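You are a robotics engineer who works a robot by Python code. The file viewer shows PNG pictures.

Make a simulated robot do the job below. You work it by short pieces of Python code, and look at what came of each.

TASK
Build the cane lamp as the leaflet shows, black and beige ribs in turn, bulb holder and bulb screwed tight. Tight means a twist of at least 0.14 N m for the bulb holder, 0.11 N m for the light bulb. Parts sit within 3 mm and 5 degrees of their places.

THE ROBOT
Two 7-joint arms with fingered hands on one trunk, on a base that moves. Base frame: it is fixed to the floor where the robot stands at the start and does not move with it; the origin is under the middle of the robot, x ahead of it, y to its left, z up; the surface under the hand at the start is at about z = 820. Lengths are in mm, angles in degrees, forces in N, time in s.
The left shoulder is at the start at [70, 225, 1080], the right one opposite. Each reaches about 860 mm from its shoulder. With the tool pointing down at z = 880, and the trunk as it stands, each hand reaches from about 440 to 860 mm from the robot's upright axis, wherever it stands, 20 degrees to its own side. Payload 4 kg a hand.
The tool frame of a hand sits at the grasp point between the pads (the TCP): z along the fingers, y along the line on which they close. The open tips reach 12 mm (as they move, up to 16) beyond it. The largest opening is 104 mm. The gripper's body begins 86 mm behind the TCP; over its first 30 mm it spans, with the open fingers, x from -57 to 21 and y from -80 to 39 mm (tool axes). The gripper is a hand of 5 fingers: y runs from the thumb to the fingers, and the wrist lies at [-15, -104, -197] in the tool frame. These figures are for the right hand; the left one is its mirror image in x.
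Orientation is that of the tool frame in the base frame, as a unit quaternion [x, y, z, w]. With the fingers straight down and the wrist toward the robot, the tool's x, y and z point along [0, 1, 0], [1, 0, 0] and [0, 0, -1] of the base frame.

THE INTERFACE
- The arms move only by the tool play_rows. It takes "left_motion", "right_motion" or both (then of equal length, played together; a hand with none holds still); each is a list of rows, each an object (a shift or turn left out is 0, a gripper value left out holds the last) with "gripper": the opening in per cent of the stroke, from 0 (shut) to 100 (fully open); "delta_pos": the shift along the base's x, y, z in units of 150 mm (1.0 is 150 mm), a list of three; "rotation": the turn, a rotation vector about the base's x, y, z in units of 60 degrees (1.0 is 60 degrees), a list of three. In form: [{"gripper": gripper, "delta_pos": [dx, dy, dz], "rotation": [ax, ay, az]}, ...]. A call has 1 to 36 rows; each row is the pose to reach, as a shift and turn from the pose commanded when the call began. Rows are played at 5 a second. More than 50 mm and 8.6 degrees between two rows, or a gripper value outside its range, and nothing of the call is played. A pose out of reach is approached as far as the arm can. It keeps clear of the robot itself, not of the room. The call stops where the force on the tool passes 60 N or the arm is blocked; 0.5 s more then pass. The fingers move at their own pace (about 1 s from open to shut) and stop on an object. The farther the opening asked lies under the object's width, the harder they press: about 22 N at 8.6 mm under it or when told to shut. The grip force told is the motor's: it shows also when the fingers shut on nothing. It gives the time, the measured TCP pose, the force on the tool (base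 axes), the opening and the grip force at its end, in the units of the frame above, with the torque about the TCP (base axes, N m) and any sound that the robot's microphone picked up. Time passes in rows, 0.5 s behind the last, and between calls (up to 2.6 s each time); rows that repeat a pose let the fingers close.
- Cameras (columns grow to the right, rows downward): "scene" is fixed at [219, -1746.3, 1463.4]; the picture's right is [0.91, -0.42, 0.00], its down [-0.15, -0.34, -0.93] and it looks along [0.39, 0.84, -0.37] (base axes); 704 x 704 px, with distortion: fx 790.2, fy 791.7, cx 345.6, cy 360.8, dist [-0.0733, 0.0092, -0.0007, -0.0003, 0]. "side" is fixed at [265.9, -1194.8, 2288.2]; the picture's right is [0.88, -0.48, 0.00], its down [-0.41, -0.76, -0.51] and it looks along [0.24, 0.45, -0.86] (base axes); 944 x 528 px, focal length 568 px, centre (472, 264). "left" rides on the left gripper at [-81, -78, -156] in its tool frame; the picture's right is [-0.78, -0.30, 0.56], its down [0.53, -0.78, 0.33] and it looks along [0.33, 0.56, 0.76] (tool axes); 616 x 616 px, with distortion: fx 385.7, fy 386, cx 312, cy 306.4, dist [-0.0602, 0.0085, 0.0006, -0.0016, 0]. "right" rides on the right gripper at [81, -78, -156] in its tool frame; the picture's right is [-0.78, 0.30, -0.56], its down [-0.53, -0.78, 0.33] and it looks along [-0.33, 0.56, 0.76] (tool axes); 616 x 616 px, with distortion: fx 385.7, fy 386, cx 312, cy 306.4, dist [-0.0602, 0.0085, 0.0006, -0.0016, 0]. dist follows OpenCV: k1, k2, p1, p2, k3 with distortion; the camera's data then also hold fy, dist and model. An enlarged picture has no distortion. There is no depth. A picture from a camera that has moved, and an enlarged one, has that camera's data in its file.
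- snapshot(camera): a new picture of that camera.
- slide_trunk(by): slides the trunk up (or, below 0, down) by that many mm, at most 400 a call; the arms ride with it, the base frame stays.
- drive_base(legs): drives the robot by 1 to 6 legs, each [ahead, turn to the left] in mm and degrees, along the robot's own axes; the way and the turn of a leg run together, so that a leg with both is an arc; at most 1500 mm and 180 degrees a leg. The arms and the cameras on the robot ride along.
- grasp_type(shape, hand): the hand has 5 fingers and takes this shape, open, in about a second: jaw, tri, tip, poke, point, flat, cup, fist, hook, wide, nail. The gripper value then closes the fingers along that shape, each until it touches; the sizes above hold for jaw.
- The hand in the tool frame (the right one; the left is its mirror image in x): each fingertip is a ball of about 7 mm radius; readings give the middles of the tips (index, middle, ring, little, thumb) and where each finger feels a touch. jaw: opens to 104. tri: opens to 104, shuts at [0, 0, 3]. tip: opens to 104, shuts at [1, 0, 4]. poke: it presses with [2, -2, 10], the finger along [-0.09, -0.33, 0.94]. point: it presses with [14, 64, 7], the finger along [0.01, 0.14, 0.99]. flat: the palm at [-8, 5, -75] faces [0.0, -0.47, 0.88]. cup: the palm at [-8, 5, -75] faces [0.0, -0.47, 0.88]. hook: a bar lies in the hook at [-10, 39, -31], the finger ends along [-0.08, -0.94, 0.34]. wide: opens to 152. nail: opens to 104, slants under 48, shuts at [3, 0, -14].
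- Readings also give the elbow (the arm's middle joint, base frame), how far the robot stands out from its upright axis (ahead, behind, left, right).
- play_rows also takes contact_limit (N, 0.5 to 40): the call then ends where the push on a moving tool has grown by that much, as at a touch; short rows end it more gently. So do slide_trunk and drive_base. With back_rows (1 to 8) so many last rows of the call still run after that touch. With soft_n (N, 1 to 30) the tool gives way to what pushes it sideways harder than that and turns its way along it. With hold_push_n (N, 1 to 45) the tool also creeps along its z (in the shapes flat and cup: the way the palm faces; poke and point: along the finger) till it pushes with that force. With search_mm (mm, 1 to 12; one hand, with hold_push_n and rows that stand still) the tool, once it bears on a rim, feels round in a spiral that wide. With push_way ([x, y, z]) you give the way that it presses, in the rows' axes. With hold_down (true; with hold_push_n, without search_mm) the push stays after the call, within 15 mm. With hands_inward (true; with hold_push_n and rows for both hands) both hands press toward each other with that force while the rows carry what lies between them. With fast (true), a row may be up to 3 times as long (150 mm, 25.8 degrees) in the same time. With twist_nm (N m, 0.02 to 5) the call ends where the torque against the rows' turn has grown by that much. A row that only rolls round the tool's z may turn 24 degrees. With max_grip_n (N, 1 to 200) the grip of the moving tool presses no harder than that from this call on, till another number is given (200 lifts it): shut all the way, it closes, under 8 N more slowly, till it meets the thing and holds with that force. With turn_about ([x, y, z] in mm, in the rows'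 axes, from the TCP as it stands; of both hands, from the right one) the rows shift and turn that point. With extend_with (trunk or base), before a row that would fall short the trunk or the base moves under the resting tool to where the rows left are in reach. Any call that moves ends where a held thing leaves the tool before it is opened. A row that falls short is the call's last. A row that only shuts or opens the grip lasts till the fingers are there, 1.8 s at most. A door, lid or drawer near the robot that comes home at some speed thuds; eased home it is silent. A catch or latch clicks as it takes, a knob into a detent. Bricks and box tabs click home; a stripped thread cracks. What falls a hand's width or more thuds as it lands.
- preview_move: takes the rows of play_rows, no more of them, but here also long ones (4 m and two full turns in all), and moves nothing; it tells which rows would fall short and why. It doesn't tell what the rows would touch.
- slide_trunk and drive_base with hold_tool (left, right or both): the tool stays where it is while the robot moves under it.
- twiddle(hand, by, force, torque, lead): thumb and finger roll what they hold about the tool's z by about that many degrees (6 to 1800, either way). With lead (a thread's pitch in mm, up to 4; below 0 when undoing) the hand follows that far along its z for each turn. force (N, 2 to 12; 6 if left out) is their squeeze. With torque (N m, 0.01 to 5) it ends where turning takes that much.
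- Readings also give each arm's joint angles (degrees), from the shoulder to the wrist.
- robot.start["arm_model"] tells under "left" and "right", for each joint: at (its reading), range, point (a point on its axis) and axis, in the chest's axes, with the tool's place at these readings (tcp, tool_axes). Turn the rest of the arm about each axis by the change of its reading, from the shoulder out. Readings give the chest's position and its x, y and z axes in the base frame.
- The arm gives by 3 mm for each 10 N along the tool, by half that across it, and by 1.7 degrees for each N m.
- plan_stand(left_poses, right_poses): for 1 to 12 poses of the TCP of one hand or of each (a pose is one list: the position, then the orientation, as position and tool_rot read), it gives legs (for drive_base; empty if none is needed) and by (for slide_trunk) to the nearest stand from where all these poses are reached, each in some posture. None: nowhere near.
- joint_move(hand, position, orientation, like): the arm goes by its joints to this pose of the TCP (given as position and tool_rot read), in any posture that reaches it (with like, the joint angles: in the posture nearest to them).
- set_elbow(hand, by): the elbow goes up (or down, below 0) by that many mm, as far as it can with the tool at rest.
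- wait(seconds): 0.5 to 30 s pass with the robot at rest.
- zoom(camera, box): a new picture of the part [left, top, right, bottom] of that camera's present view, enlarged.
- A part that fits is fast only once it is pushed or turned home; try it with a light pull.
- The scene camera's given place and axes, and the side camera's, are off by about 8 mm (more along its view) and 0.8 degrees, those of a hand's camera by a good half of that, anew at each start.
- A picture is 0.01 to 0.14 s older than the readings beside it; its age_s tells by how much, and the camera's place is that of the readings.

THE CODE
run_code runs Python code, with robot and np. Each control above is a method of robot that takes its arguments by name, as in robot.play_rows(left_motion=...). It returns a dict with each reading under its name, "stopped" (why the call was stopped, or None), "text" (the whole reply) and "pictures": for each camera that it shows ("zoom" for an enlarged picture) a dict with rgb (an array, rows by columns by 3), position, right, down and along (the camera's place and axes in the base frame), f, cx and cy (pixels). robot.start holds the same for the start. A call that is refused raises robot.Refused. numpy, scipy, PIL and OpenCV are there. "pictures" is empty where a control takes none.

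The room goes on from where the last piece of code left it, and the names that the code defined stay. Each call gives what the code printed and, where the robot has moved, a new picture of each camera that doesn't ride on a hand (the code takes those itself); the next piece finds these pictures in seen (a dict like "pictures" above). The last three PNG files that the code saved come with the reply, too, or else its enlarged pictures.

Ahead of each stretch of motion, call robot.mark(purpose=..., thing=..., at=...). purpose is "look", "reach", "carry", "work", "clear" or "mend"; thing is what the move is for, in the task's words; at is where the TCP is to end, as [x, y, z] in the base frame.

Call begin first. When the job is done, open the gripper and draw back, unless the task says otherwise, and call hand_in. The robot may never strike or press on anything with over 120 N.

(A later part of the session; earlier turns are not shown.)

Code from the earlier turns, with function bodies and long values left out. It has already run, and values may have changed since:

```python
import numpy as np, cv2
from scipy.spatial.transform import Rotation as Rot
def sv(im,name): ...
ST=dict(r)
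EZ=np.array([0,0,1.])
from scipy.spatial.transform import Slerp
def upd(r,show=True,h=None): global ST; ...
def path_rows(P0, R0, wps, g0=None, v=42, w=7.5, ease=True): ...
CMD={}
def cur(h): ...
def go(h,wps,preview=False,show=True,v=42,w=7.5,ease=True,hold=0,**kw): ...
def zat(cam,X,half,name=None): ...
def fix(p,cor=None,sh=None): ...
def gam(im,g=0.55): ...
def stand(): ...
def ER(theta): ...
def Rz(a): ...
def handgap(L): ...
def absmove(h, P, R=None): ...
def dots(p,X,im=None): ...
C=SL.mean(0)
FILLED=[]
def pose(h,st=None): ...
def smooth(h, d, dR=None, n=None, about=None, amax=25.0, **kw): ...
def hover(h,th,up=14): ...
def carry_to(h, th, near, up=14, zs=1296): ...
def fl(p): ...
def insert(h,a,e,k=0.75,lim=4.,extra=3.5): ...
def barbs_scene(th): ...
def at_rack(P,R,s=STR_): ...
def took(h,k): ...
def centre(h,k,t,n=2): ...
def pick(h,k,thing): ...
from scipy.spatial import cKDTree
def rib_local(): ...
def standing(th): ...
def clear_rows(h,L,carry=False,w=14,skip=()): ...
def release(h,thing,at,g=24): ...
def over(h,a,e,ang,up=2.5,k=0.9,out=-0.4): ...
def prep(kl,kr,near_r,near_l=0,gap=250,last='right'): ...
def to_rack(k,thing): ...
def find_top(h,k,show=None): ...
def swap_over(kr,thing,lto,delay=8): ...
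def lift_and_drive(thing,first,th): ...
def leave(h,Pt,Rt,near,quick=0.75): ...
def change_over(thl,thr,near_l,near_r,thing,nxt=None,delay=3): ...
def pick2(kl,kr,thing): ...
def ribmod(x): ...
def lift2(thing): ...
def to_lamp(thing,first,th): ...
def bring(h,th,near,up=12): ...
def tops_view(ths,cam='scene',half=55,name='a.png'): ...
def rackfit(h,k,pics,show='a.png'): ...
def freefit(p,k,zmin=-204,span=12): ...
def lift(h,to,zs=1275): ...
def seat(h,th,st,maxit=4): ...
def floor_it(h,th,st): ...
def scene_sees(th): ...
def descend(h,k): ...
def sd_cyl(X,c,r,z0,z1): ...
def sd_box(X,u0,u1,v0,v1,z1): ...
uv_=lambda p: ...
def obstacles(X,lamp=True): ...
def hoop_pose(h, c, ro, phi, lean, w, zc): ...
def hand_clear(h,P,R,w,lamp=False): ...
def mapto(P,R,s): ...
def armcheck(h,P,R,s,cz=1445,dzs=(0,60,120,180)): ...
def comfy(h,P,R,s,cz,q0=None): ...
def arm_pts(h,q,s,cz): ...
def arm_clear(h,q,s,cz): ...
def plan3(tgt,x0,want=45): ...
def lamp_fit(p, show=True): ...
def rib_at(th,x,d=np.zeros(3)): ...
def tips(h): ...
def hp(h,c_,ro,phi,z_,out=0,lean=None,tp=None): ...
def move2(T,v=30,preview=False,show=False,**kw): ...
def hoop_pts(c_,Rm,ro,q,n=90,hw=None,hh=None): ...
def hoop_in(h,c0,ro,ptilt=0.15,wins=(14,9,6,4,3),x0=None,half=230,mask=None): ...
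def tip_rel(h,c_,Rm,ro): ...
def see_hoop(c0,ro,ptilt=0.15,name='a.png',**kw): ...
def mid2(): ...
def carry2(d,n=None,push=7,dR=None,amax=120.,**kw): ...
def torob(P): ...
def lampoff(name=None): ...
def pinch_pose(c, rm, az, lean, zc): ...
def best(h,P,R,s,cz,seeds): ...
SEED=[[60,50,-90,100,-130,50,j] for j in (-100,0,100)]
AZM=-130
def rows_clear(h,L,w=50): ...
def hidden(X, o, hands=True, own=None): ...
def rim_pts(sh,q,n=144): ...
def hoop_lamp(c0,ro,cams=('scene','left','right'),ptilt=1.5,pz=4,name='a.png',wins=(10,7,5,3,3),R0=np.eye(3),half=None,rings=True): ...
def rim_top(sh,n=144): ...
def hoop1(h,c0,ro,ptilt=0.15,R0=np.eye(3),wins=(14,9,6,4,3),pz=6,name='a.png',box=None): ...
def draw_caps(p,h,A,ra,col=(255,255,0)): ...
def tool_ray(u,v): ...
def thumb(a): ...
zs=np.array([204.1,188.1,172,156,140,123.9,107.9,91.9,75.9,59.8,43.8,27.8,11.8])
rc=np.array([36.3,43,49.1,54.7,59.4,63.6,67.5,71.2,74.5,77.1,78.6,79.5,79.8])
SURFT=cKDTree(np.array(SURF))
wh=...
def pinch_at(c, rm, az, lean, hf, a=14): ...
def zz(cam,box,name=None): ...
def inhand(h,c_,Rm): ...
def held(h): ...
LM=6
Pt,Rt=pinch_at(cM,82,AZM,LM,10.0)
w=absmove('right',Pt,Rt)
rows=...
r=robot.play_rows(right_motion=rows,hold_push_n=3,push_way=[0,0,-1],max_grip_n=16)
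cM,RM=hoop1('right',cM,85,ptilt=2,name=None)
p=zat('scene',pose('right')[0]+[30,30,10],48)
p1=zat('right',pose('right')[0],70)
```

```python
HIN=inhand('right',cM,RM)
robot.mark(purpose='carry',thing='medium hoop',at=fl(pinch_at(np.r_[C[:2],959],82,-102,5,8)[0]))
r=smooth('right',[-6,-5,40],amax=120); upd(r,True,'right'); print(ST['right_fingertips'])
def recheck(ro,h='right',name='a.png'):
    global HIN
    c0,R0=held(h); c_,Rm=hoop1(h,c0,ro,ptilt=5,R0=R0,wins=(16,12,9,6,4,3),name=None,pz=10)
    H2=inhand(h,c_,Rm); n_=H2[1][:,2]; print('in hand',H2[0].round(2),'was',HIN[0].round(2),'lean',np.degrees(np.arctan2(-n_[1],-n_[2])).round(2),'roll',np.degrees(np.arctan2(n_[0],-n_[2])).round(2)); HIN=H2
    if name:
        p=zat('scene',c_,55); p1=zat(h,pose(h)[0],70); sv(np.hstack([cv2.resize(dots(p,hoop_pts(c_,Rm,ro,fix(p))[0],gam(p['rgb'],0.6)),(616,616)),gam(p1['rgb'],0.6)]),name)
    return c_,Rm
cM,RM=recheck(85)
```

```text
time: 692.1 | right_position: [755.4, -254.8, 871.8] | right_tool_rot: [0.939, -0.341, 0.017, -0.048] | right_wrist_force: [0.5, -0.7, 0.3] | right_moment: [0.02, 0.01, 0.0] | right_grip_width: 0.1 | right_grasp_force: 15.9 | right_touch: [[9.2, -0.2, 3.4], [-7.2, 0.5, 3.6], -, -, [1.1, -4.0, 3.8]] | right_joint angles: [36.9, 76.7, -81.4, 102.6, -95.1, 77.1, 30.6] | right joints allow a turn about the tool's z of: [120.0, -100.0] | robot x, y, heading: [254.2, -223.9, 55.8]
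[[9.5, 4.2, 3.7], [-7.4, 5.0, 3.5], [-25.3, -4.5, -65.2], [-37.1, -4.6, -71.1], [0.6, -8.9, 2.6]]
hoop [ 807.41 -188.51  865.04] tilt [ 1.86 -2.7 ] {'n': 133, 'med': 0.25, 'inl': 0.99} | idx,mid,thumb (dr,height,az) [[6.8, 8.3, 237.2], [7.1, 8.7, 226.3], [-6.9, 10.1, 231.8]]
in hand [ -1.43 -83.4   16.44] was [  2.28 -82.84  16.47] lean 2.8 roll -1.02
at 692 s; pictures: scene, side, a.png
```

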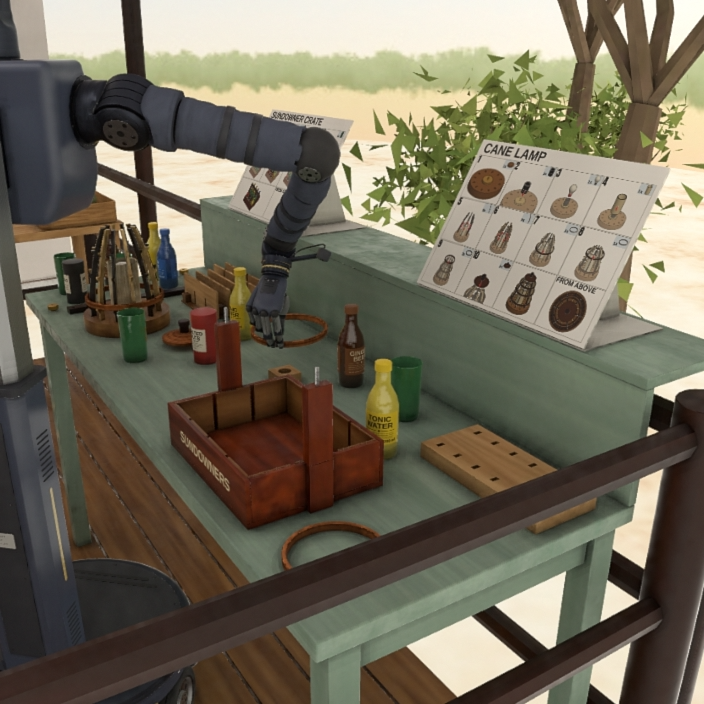

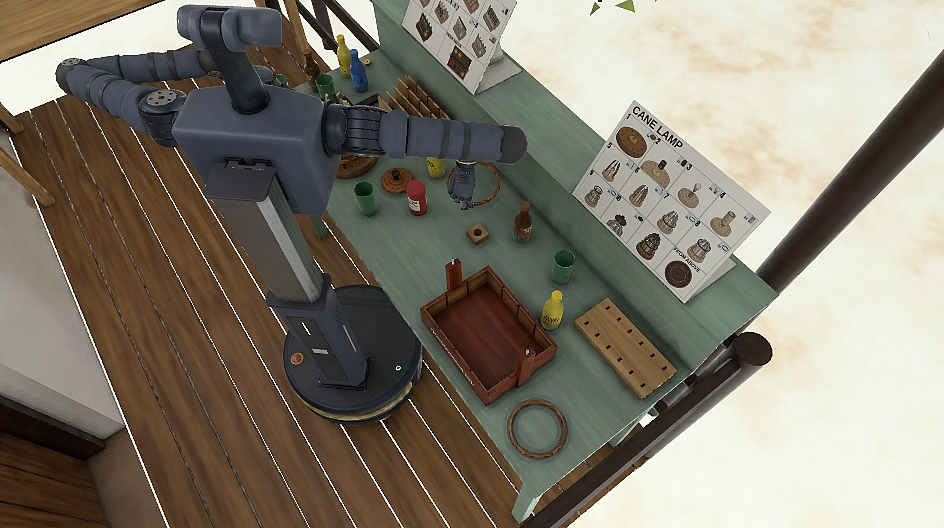

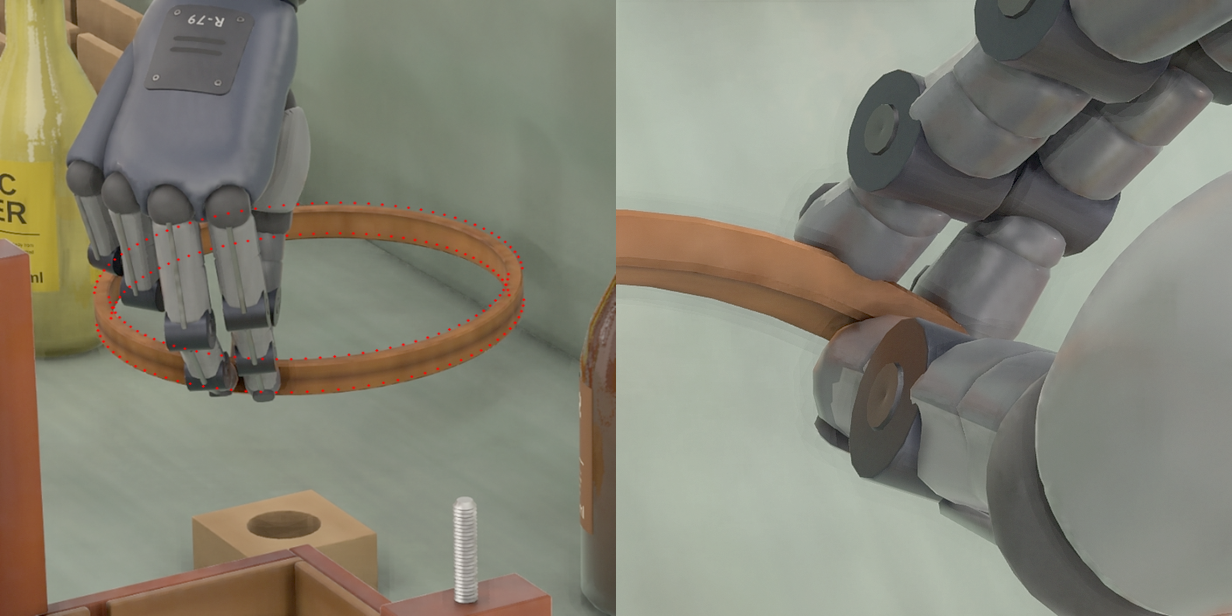

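```python
r=robot.wait(seconds=3); upd(r,True,'right')
cM,RM=recheck(85,name=None)
p=zat('left',C+[0,0,200],95); pL=p; sv(gam(p['rgb'],0.75),'a.png'); tops_view(FILLED,'scene',name='b.png');
```

```text
time: 695.1 | right_position: [755.4, -254.8, 871.7] | right_tool_rot: [0.939, -0.341, 0.017, -0.048] | right_wrist_force: [-0.1, 0.1, -1.0] | right_mean force: [0.05, 0.13, -0.27] | right_moment: [-0.02, -0.01, 0.01] | right_grip_width: 0.1 | right_grasp_force: 16.0 | right_touch: [[9.0, -0.3, 3.7], [-7.2, 0.5, 4.2], -, -, [1.2, -4.7, 3.0]] | right_joint angles: [36.9, 76.7, -81.4, 102.6, -95.1, 77.1, 30.6] | robot x, y, heading: [254.2, -223.9, 55.8]
hoop [ 808.33 -189.45  865.58] tilt [ 2.43 -2.61] {'n': 130, 'med': 0.25, 'inl': 0.99} | idx,mid,thumb (dr,height,az) [[6.9, 7.6, 236.9], [7.1, 8.6, 225.5], [-7.2, 10.4, 231.0]]
in hand [ -0.1  -83.41  15.8 ] was [ -1.43 -83.4   16.44] lean 2.41 roll -0.58
at 695 s; pictures: scene, side, a.png, b.png
```

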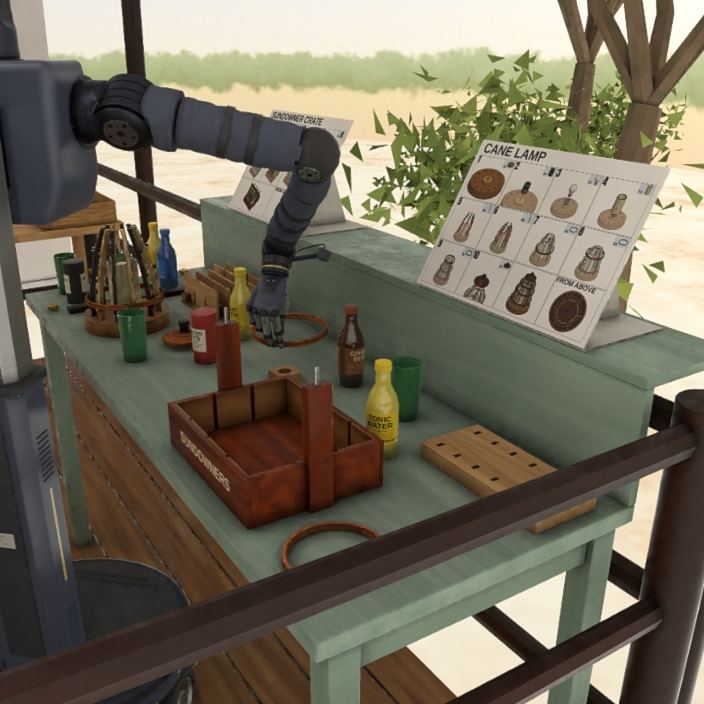

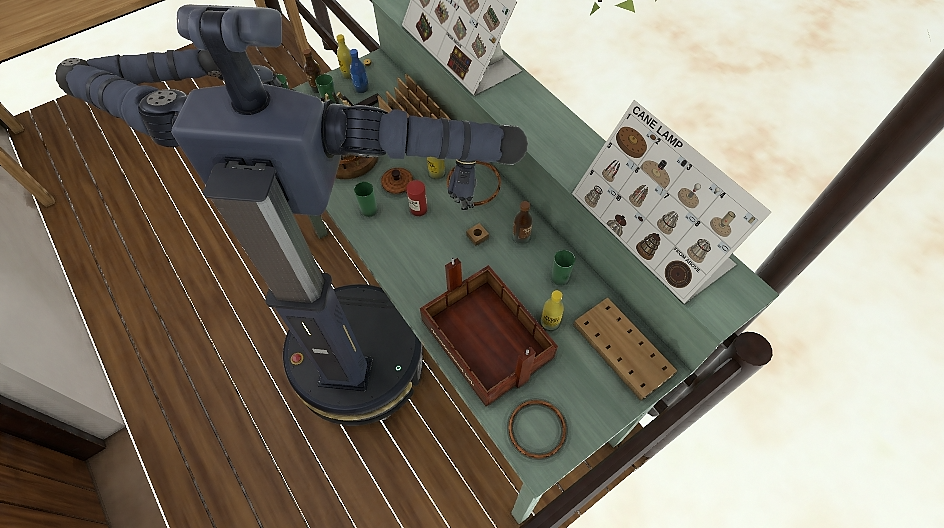

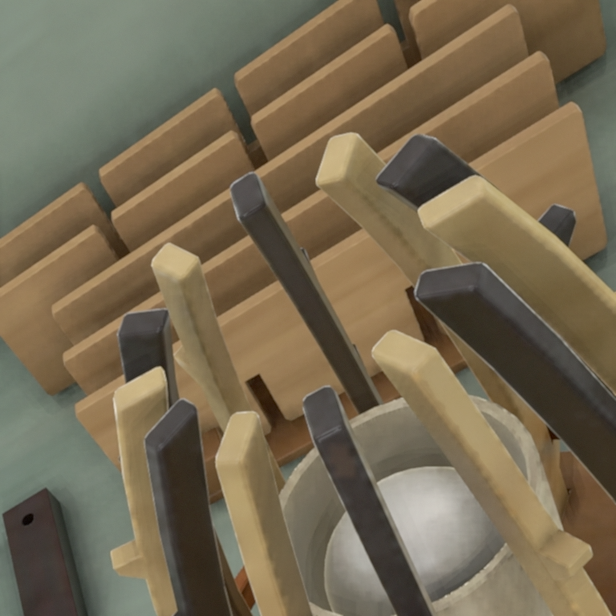

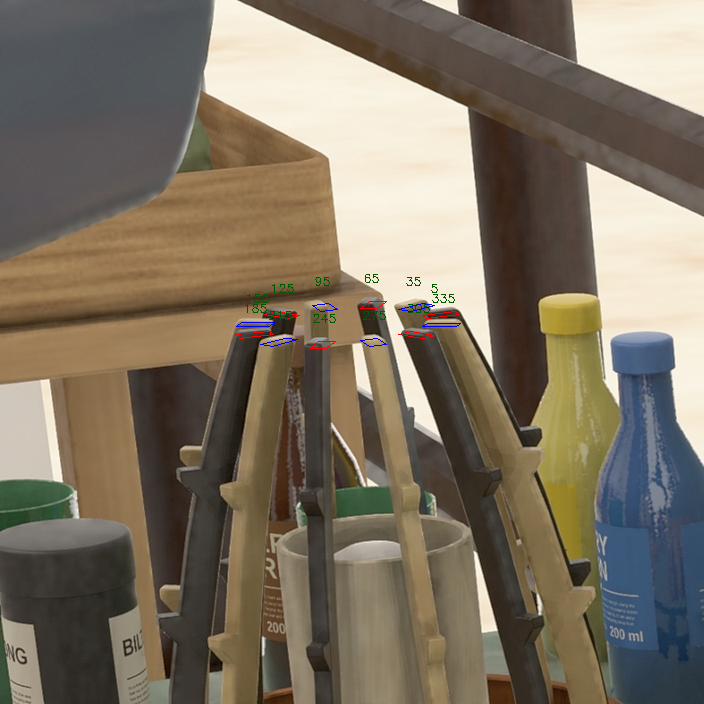

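```python
def backproj(p,uv,zz_):
    q=fix(p); out=[]
    for u_,v_ in uv:
        dr=q['along']+q['right']*(u_-q['cx'])/q['f']+q['down']*(v_-q['cy'])/q['f']; out.append(q['position']+dr*(zz_-q['position'][2])/dr[2])
    return np.array(out)
TP=backproj(pL,[(247,194),(340,160),(409,162),(453,203),(450,282),(399,349),(324,411),(241,439),(171,428),(139,389),(144,327),(175,262)],1060.5)
cc=TP.mean(0); print('ring centre',cc-C)
pol=sorted((round(float(np.degrees(np.arctan2(*(t-C)[1::-1]))%360),1),round(float(np.hypot(*(t-C)[:2])),1)) for t in TP); print(pol)
print([round(pol[(i+1)%12][0]-pol[i][0])%360 for i in range(12)])
p1=zz('right',[240,200,520,480]); X,r_=thumb(8.9); sv(draw_caps(p1,'right',X,r_),'a.png')
```

```text
ring centre [  0.36   1.06 206.55]
[(8.1, 38.0), (40.7, 37.7), (68.5, 36.5), (97.1, 37.1), (123.8, 36.2), (154.8, 35.0), (184.8, 33.9), (215.6, 32.9), (242.8, 34.8), (276.4, 35.3), (306.1, 36.0), (333.9, 36.1)]
[33, 28, 29, 27, 31, 30, 31, 27, 34, 30, 28, 34]
at 695 s; pictures: a.png
```

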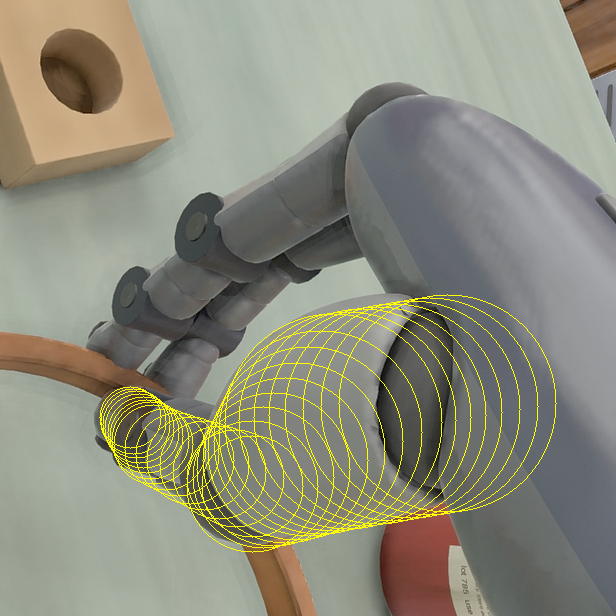

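```python
def hand_for(c_,az,tl,hin=None):
    # hand pose that puts the held hoop's middle at c_, the pinch at azimuth az, the far side raised by tl degrees
    t_,Rh=HIN if hin is None else hin; n_=Rh[:,2]; pin=np.array([0,-2,3.5])-t_; pin-=n_*(pin@n_); pin/=np.linalg.norm(pin)
    Ft=np.array([pin,np.cross(n_,pin),n_]).T; er=ER(az); c1,s1=np.cos(np.radians(tl)),np.sin(np.radians(tl)); e1=c1*er-s1*EZ; e3=s1*er+c1*EZ
    R=np.array([e1,np.cross(e3,e1),e3]).T@Ft.T; return np.array(c_)-R@t_,R
AZP=-103
Pa,Ra=hand_for(np.r_[C[:2],1085],AZP,2.5); Ps,Rs=hand_for(np.r_[C[:2],962.5],AZP,2.5)
s=stand(); print(Pa,Ps,[ (cz,best('right',Pa,Ra,s,cz,SEED),best('right',Ps,Rs,s,cz,SEED)) for cz in (1352,1400,1440)])
P0,R0=cur('right'); sl=Slerp([0,1],Rot.from_matrix([R0,Ra]))
ws=[dict(p=P0+[-22,-8,150],R=R0,blend=60,v=26),dict(p=P0+(Pa-P0)*[.5,.5,0]+[0,0,Pa[2]-P0[2]+2],R=sl(0.5).as_matrix(),blend=90,v=30),dict(p=Pa,R=Ra,v=26)]
def hoop_clear(L,ro):
    th=np.linspace(0,2*np.pi,48,endpoint=False); Xl=np.c_[(ro-3)*np.cos(th),(ro-3)*np.sin(th),0*th+4]; out=[]
    for p_,R_,_ in L:
        X=p_+(HIN[0]+Xl@HIN[1].T)@R_.T; D=obstacles(X,False); D['lamp']=SURFT.query(X)[0]; k_=min(D,key=lambda n:D[n].min()); out.append((round(float(D[k_].min()-5)),k_))
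    return out
L=path_rows(P0,R0,ws); print(len(L),hoop_clear(L,85),rows_clear('right',L,6)[::2]); print(handgap({'right':L,'left':[(*cur('left'),None)]*len(L)}))
go('right',ws,preview=True)
```

```text
[ 490.61   71.27 1093.6 ] [490.61  71.27 971.1 ] [(1352, (19, 0, [91, 14, -100, 97, -62, 96, 60]), (31, 50, [83, 10, -112, 89, -69, 84, 53])), (1400, (28, 0, [91, 12, -109, 95, -62, 87, 56]), (29, 100, [73, 10, -109, 83, -78, 86, 52])), (1440, (30, 0, [92, 9, -117, 92, -61, 80, 52]), (29, 100, [74, 6, -117, 78, -74, 78, 47]))]
23 [(31, 'wall'), (33, 'yellow'), (33, 'yellow'), (35, 'yellow'), (45, 'yellow'), (41, 'yellow'), (42, 'yellow'), (49, 'yellow'), (59, 'yellow'), (71, 'yellow'), (83, 'yellow'), (88, 'yellow'), (92, 'yellow'), (95, 'lamp'), (71, 'lamp'), (49, 'lamp'), (31, 'lamp'), (25, 'lamp'), (24, 'lamp'), (24, 'lamp'), (26, 'lamp'), (38, 'lamp'), (42, 'lamp')] [(51, 'wall'), (75, 'can'), (102, 'can'), (120, 'can'), (113, 'can'), (122, 'yellow'), (130, 'yellow'), (151, 'yellow'), (139, 'lamp'), (96, 'lamp'), (56, 'lamp'), (39, 'lamp')]
103
23 rows; every row is in reach
right fingertips at the last pose, as now bent (base frame): [[499.0, 63.0, 1090.0], [483.0, 67.0, 1091.0], [467.0, 75.0, 1160.0], [455.0, 77.0, 1166.0], [494.0, 79.0, 1093.0]]
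at 695 s; pictures: scene, side
```

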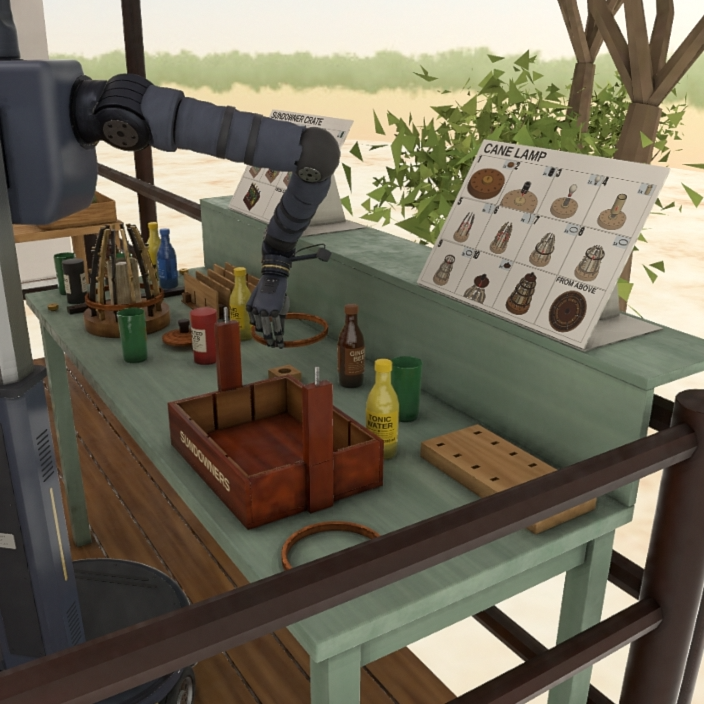

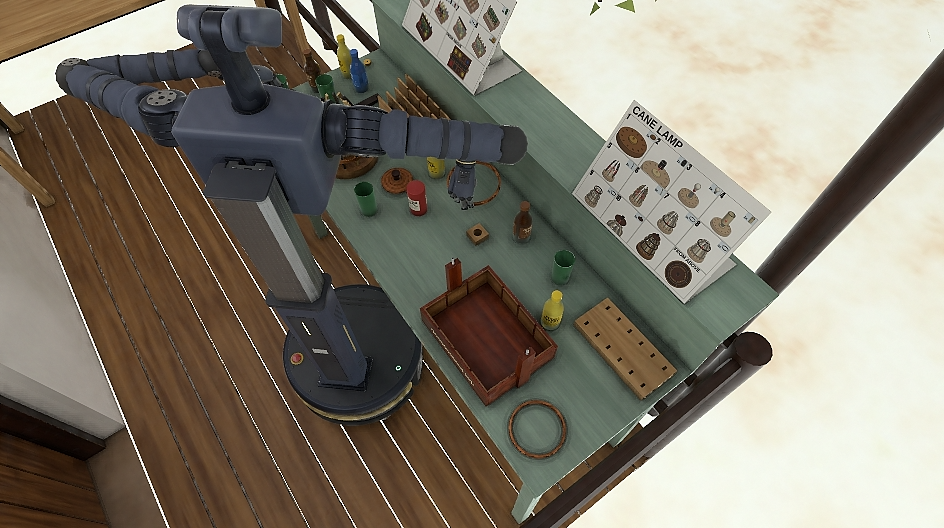

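```python
ws[-1].update(blend=22,v=22); ws.append(dict(p=Pa+[0,0,-45],R=Ra,v=12))
L=path_rows(P0,R0,ws); print(len(L),min(hoop_clear(L,85)),min(rows_clear('right',L,6)))
r=go('right',ws); print(ST['right_fingertips'])
cM,RM=recheck(85,name=None)
o=hoop_lamp(cM,85,R0=RM)
```

```text
27 (24, 'lamp') (20, 'lamp')
time: 700.8 | right_position: [489.7, 69.2, 1051.1] | right_tool_rot: [0.992, -0.117, 0.001, -0.044] | right_wrist_force: [0.1, 0.0, -0.5] | right_moment: [-0.03, 0.0, 0.03] | right_grip_width: 0.1 | right_grasp_force: 15.7 | right_touch: [[8.6, 0.1, 3.6], [-7.9, 0.0, 4.2], -, -, [0.4, -4.8, 2.6]] | right_joint angles: [81.2, 14.6, -97.0, 95.9, -71.4, 96.9, 61.5] | right joints allow a turn about the tool's z of: [110.0, -250.0] | robot x, y, heading: [254.2, -223.9, 55.8]
[[8.5, 4.0, 4.0], [-9.3, 4.9, 4.2], [-25.3, -4.5, -65.2], [-37.1, -4.6, -71.1], [1.0, -9.1, 2.3]]
hoop [ 508.91  152.67 1042.74] tilt [ 1.75 -5.77] {'n': 123, 'med': 0.29, 'inl': 0.93} | idx,mid,thumb (dr,height,az) [[7.1, 7.5, 236.1], [7.9, 8.8, 224.7], [-6.4, 10.1, 231.7]]
in hand [ -0.59 -84.48  13.9 ] was [ -0.1  -83.41  15.8 ] lean 1.03 roll -4.72
hoop off axis [-0.74 -1.26] z 1043.17 tilt [ 1.91 -5.49] | shifts [[0.1, 0.1, 0.1], [0.6, 0.9, -0.4], [-0.0, 0.3, -1.0]] {'n': 746, 'med': 0.46, 'inl': 0.92}
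at 701 s; pictures: scene, side, a.png
```

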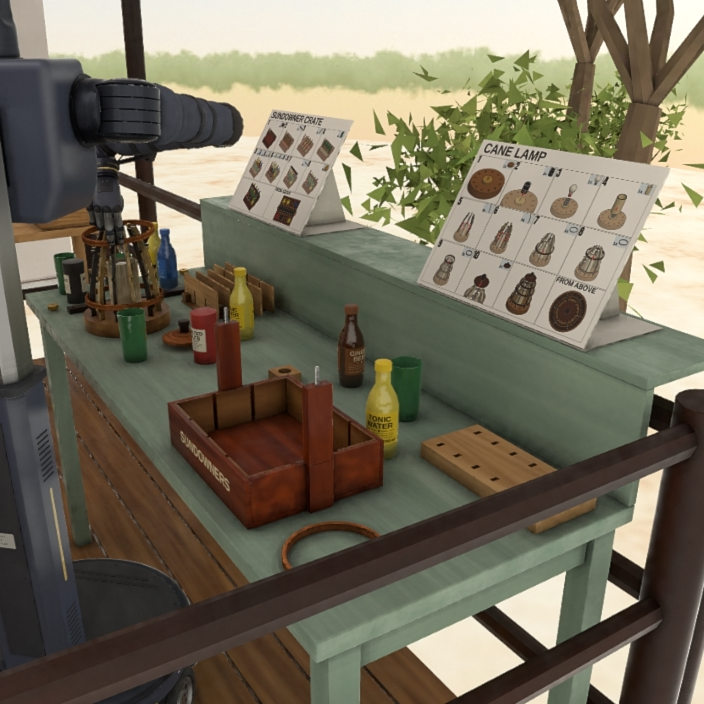

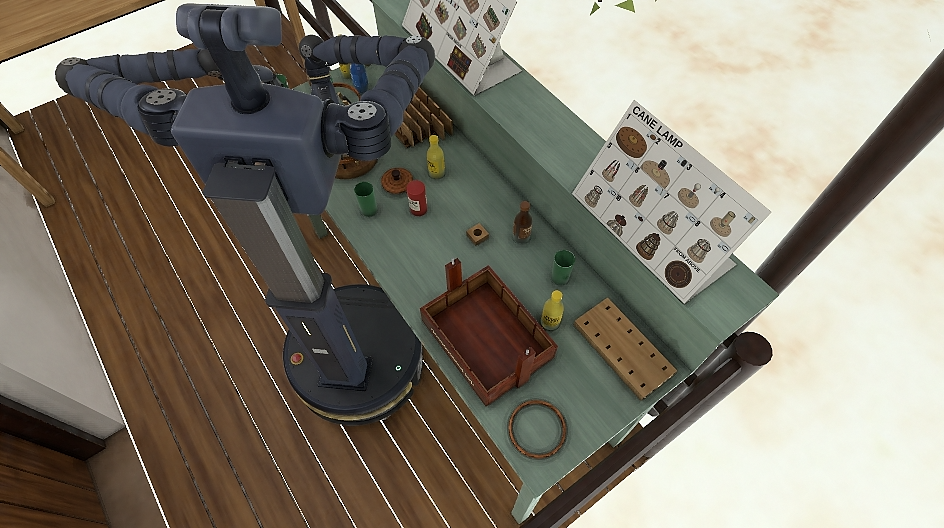

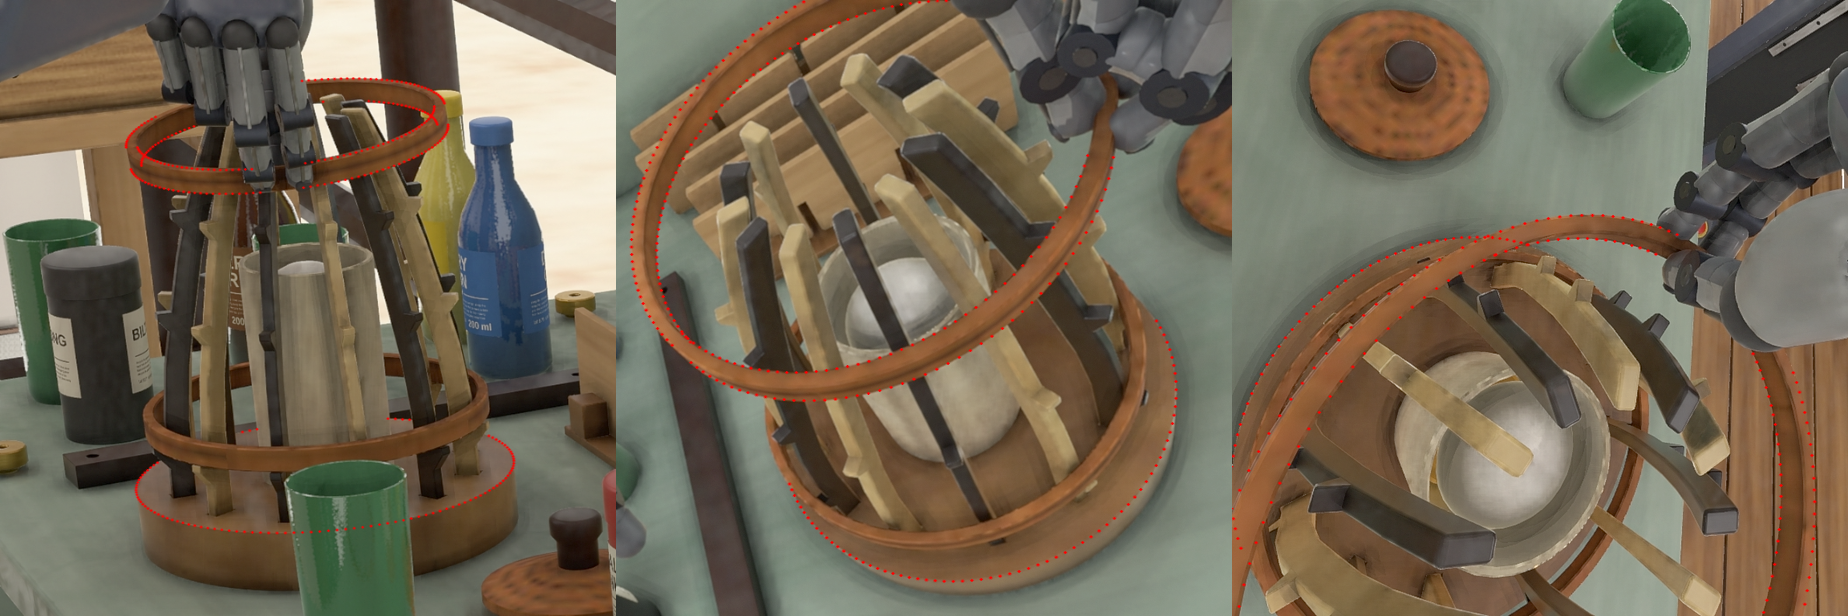

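```python
def mksurf(dt={}):
    S_=[]
    for th in range(5,360,30):
        for z_ in np.arange(30,207.1,1.5):
            r0=np.interp(z_,zs[::-1],rc[::-1])-(1.0 if z_>204 else 0); pts=[(r0+dr,t) for dr in np.linspace(-6.3,6.3,9) for t in (-3.15,3.15)]+[(r0+6.3,0)]
            for zb,rb in ((1013,68.8),(958.5,82.9)):
                if zb-12<z_+C[2]<=zb: pts+=[(rb-k_-max(0,(zb-4-z_-C[2]))*1.0,t) for k_ in (0,2,4,6) for t in (-3.15,0,3.15)]
            S_+=[C+Rz(th)@[a_,b_+dt.get(th,0)*(z_+10)/217,z_] for a_,b_ in pts]
    return cKDTree(np.array(S_))
SURFT=mksurf({245:-1.3,275:0.9})
def hand_for2(c_,az,tl,rl):
    P,R=hand_for(c_,az,tl); dR=Rot.from_rotvec(np.radians(rl)*ER(az)).as_matrix(); return np.array(c_)+dR@(P-c_),dR@R
for tl in (3,4,5):
  for rl in (4.7,3,1.5):
    res_=[]
    for az in np.arange(-108,-97,1.):
        m=1e9
        for dz in range(0,70,4):
            P,R=hand_for2(np.r_[C[:2],959+81*np.sin(np.radians(tl))+dz],az,tl,rl); X,r_=thumb(9); dd=SURFT.query(P+X@R.T)[0]-r_
            if dd.min()<m: m=dd.min(); wh=(dz,int(dd.argmin()))
        res_.append((round(float(m),1),az,wh))
    print(tl,rl,max(res_),R[:,2].round(3))
```

```text
3 4.7 (0.6, np.float64(-103.0), (0, 17)) [ 0.01  0.07 -1.  ]
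3 3 (0.6, np.float64(-105.0), (0, 17)) [-0.02  0.07 -1.  ]
3 1.5 (0.4, np.float64(-106.0), (0, 19)) [-0.04  0.08 -1.  ]
4 4.7 (1.0, np.float64(-103.0), (0, 16)) [ 0.01  0.09 -1.  ]
4 3 (0.8, np.float64(-104.0), (0, 18)) [-0.02  0.09 -1.  ]
4 1.5 (1.2, np.float64(-106.0), (0, 18)) [-0.04  0.1  -0.99]
5 4.7 (1.4, np.float64(-103.0), (0, 16)) [ 0.01  0.1  -0.99]
5 3 (1.5, np.float64(-104.0), (0, 18)) [-0.01  0.11 -0.99]
5 1.5 (1.7, np.float64(-106.0), (0, 16)) [-0.04  0.11 -0.99]
at 701 s; pictures: none, as the robot has not moved
```

```python
TL,RL_,AZP=4,1.5,-106
shR=o[2]['right']*0  # the right camera sees the lamp where it is expected
corr=(o[0]-cM); print('joint fit minus own fit',corr)
Pt,Rt=hand_for2(np.r_[C[:2]-corr[:2],959+5.6+22],AZP,TL,RL_)
w=absmove('right',Pt,Rt); P0,R0=cur('right')
r=go('right',[dict(p=np.r_[w['p'][:2],P0[2]-18],R=w['R'],v=8,blend=10),dict(p=w['p'],R=w['R'],v=9)],contact_limit=4)
cM,RM=recheck(85,name=None)
o=hoop_lamp(cM,85,R0=RM)
P,R=pose('right'); X,r_=thumb(9); print('thumb clearance',(SURFT.query(P+X@R.T)[0]-r_).min())
sv(np.hstack([gam(zat('right',P+R@[2,-30,-40],110)['rgb'],0.65),gam(zat('left',P+R@[2,-30,-30],70)['rgb'],0.65)]),'b.png')
```

```text
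joint fit minus own fit [-0.07 -0.36  0.43]
time: 703.6 | right_position: [487.0, 71.4, 994.9] | right_tool_rot: [0.988, -0.142, -0.022, -0.047] | right_wrist_force: [0.3, -0.2, -0.8] | right_moment: [-0.03, 0.01, 0.03] | right_grip_width: 0.1 | right_grasp_force: 16.0 | right_touch: [[6.9, 0.4, 4.5], [-7.9, 0.7, 3.4], -, -, [-1.6, -3.6, 3.0]] | right_joint angles: [75.3, 14.9, -99.2, 91.8, -75.5, 91.3, 58.0] | right joints allow a turn about the tool's z of: [110.0, -180.0] | robot x, y, heading: [254.2, -223.9, 55.8]
hoop [507.26 154.72 987.91] tilt [ 5.2  -2.14] {'n': 97, 'med': 0.28, 'inl': 0.92} | idx,mid,thumb (dr,height,az) [[7.5, 9.6, 238.1], [6.8, 10.8, 227.9], [-7.1, 10.8, 232.6]]
in hand [ -3.98 -83.87  13.2 ] was [ -0.59 -84.48  13.9 ] lean -0.64 roll -2.8
hoop off axis [-2.85  1.86] z 990.23 tilt [ 4.91 -2.82] | shifts [[0.1, 0.4, 0.1], [0.3, 1.0, -0.2], [0.8, -0.4, -1.2]] {'n': 629, 'med': 0.28, 'inl': 0.97}
thumb clearance 2.94019703763151
at 704 s; pictures: scene, side, a.png, b.png
```

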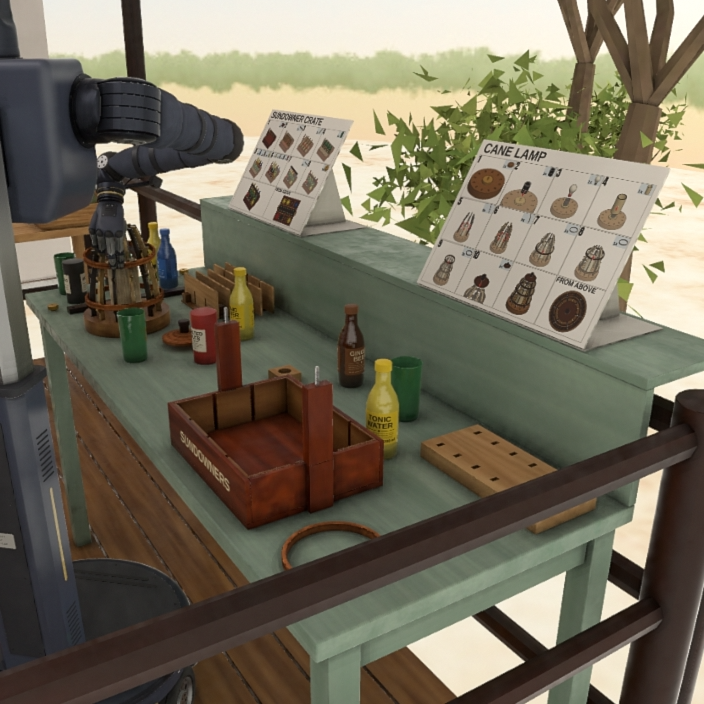

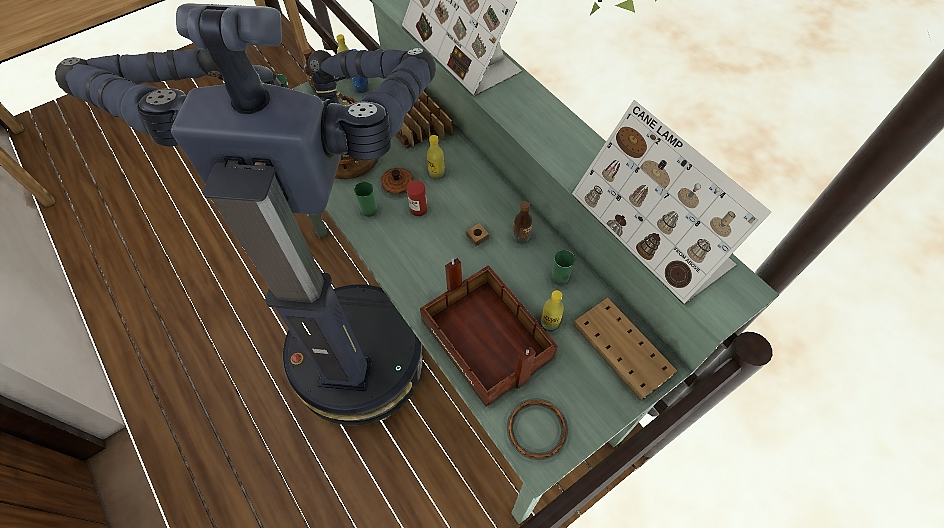

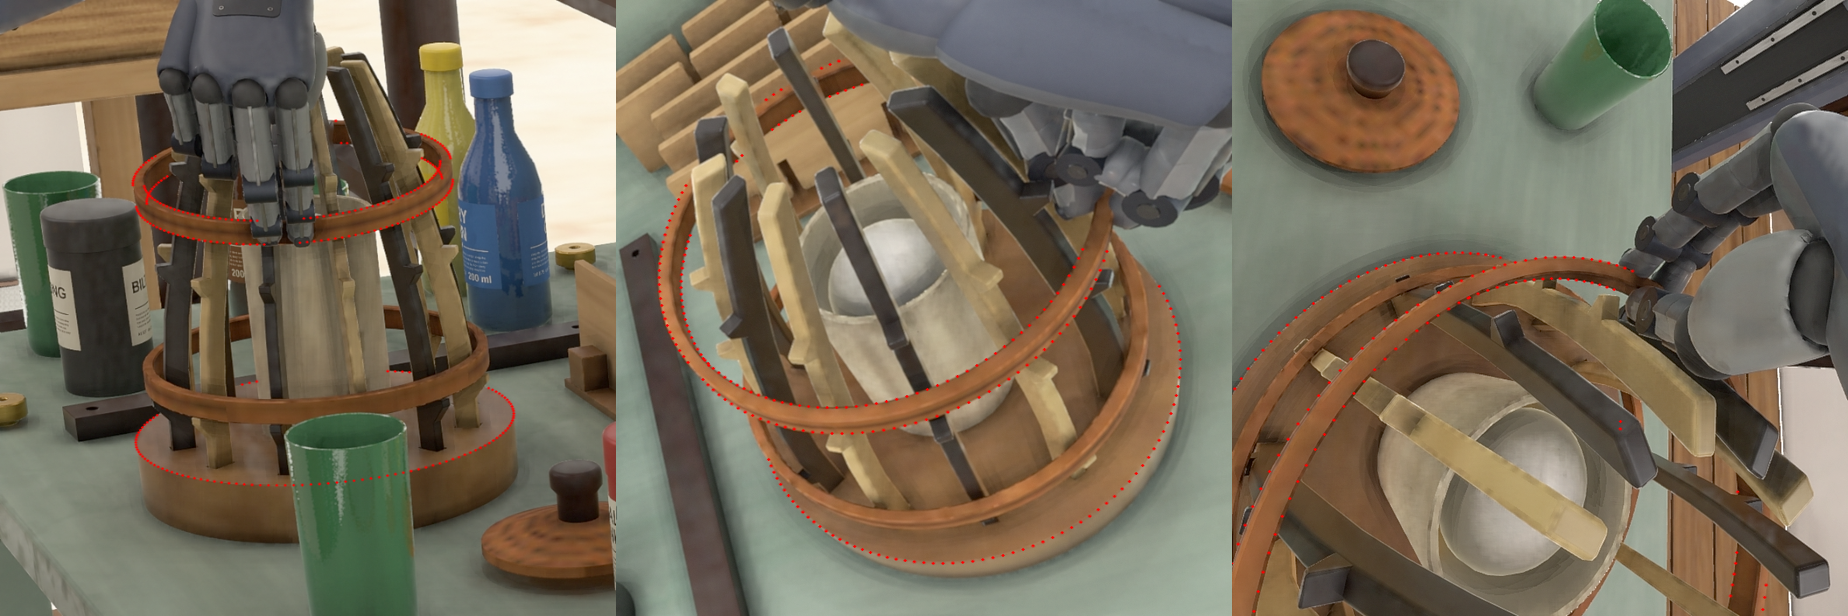

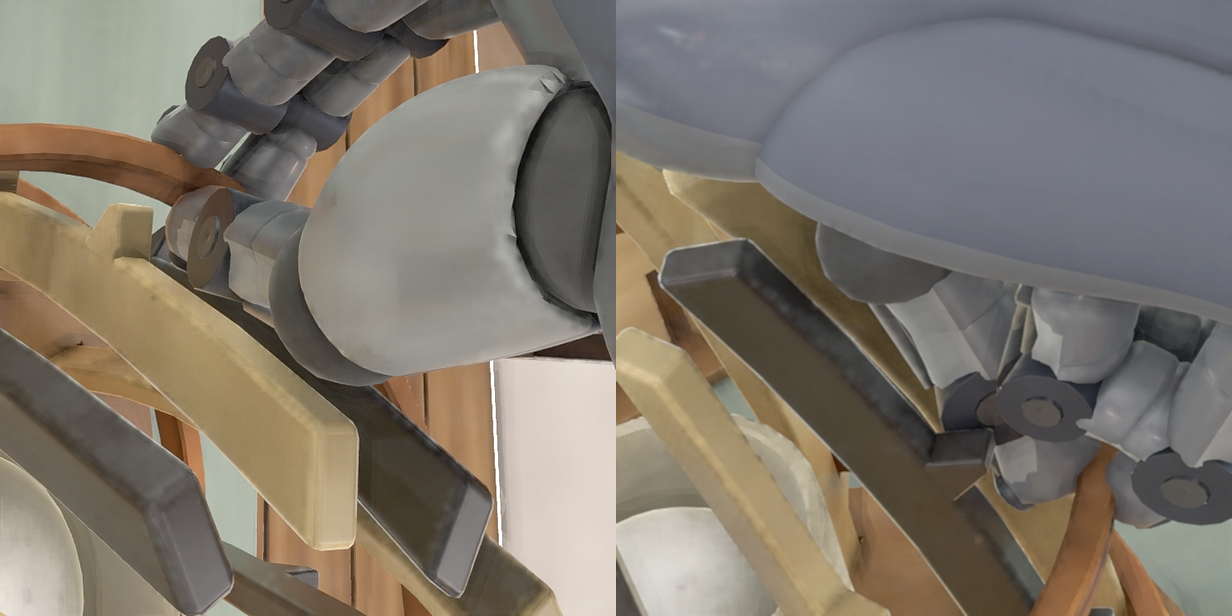

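```python
def aim_hoop(o,zc,az,tl,rl):
    global HIN
    sh=o[2]['right']; HIN=inhand('right',o[0]+sh,o[1]); return hand_for2(np.r_[C[:2],zc]+sh,az,tl,rl)
TL,RL_=3.5,1.0
Pt,Rt=aim_hoop(o,959+5+3,AZP+1.5,TL,RL_); P,R=pose('right'); print(Pt-P,np.degrees(Rot.from_matrix(Rt@R.T).as_rotvec()))
X,r_=thumb(9); print('clear at end',(SURFT.query(Pt+X@Rt.T)[0]-r_).min())
w=absmove('right',Pt,Rt); P0,R0=cur('right')
r=go('right',[dict(p=np.r_[w['p'][:2],P0[2]-10],R=w['R'],v=5,blend=6),dict(p=w['p'],R=w['R'],v=5)],contact_limit=4)
c0,R0=held('right'); o=hoop_lamp(c0,85,R0=R0,ptilt=3)
P,R=pose('right'); print('thumb clearance',(SURFT.query(P+X@R.T)[0]-r_).min())
sv(np.hstack([gam(zat('right',P+R@[2,-30,-40],110)['rgb'],0.65),gam(zat('left',P+R@[2,-30,-30],70)['rgb'],0.65)]),'b.png')
```

```text
[  1.52  -1.29 -20.1 ] [-2.17 -0.02 -0.93]
clear at end -2.306901732725743
time: 705.1 | right_position: [488.1, 70.9, 974.0] | right_tool_rot: [0.988, -0.154, -0.019, -0.03] | right_wrist_force: [0.9, -0.2, -0.5] | right_moment: [0.0, 0.02, -0.03] | right_grip_width: 0.1 | right_grasp_force: 16.1 | right_touch: [[7.9, -0.1, 4.0], [-9.7, 0.1, 4.7], -, -, [-0.7, -4.8, 2.8]] | right_joint angles: [73.3, 13.7, -100.3, 87.8, -75.7, 91.2, 56.7] | right joints allow a turn about the tool's z of: [110.0, -180.0] | robot x, y, heading: [254.2, -223.9, 55.8]
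hoop off axis [ 1.73 -0.1 ] z 965.89 tilt [ 3.33 -1.1 ] | shifts [[0.1, 0.1, 0.1], [0.4, 1.0, -0.3], [-0.2, 0.4, 0.2]] {'n': 612, 'med': 0.48, 'inl': 0.95}
thumb clearance -1.434496629218918
at 705 s; pictures: scene, side, a.png, b.png
```

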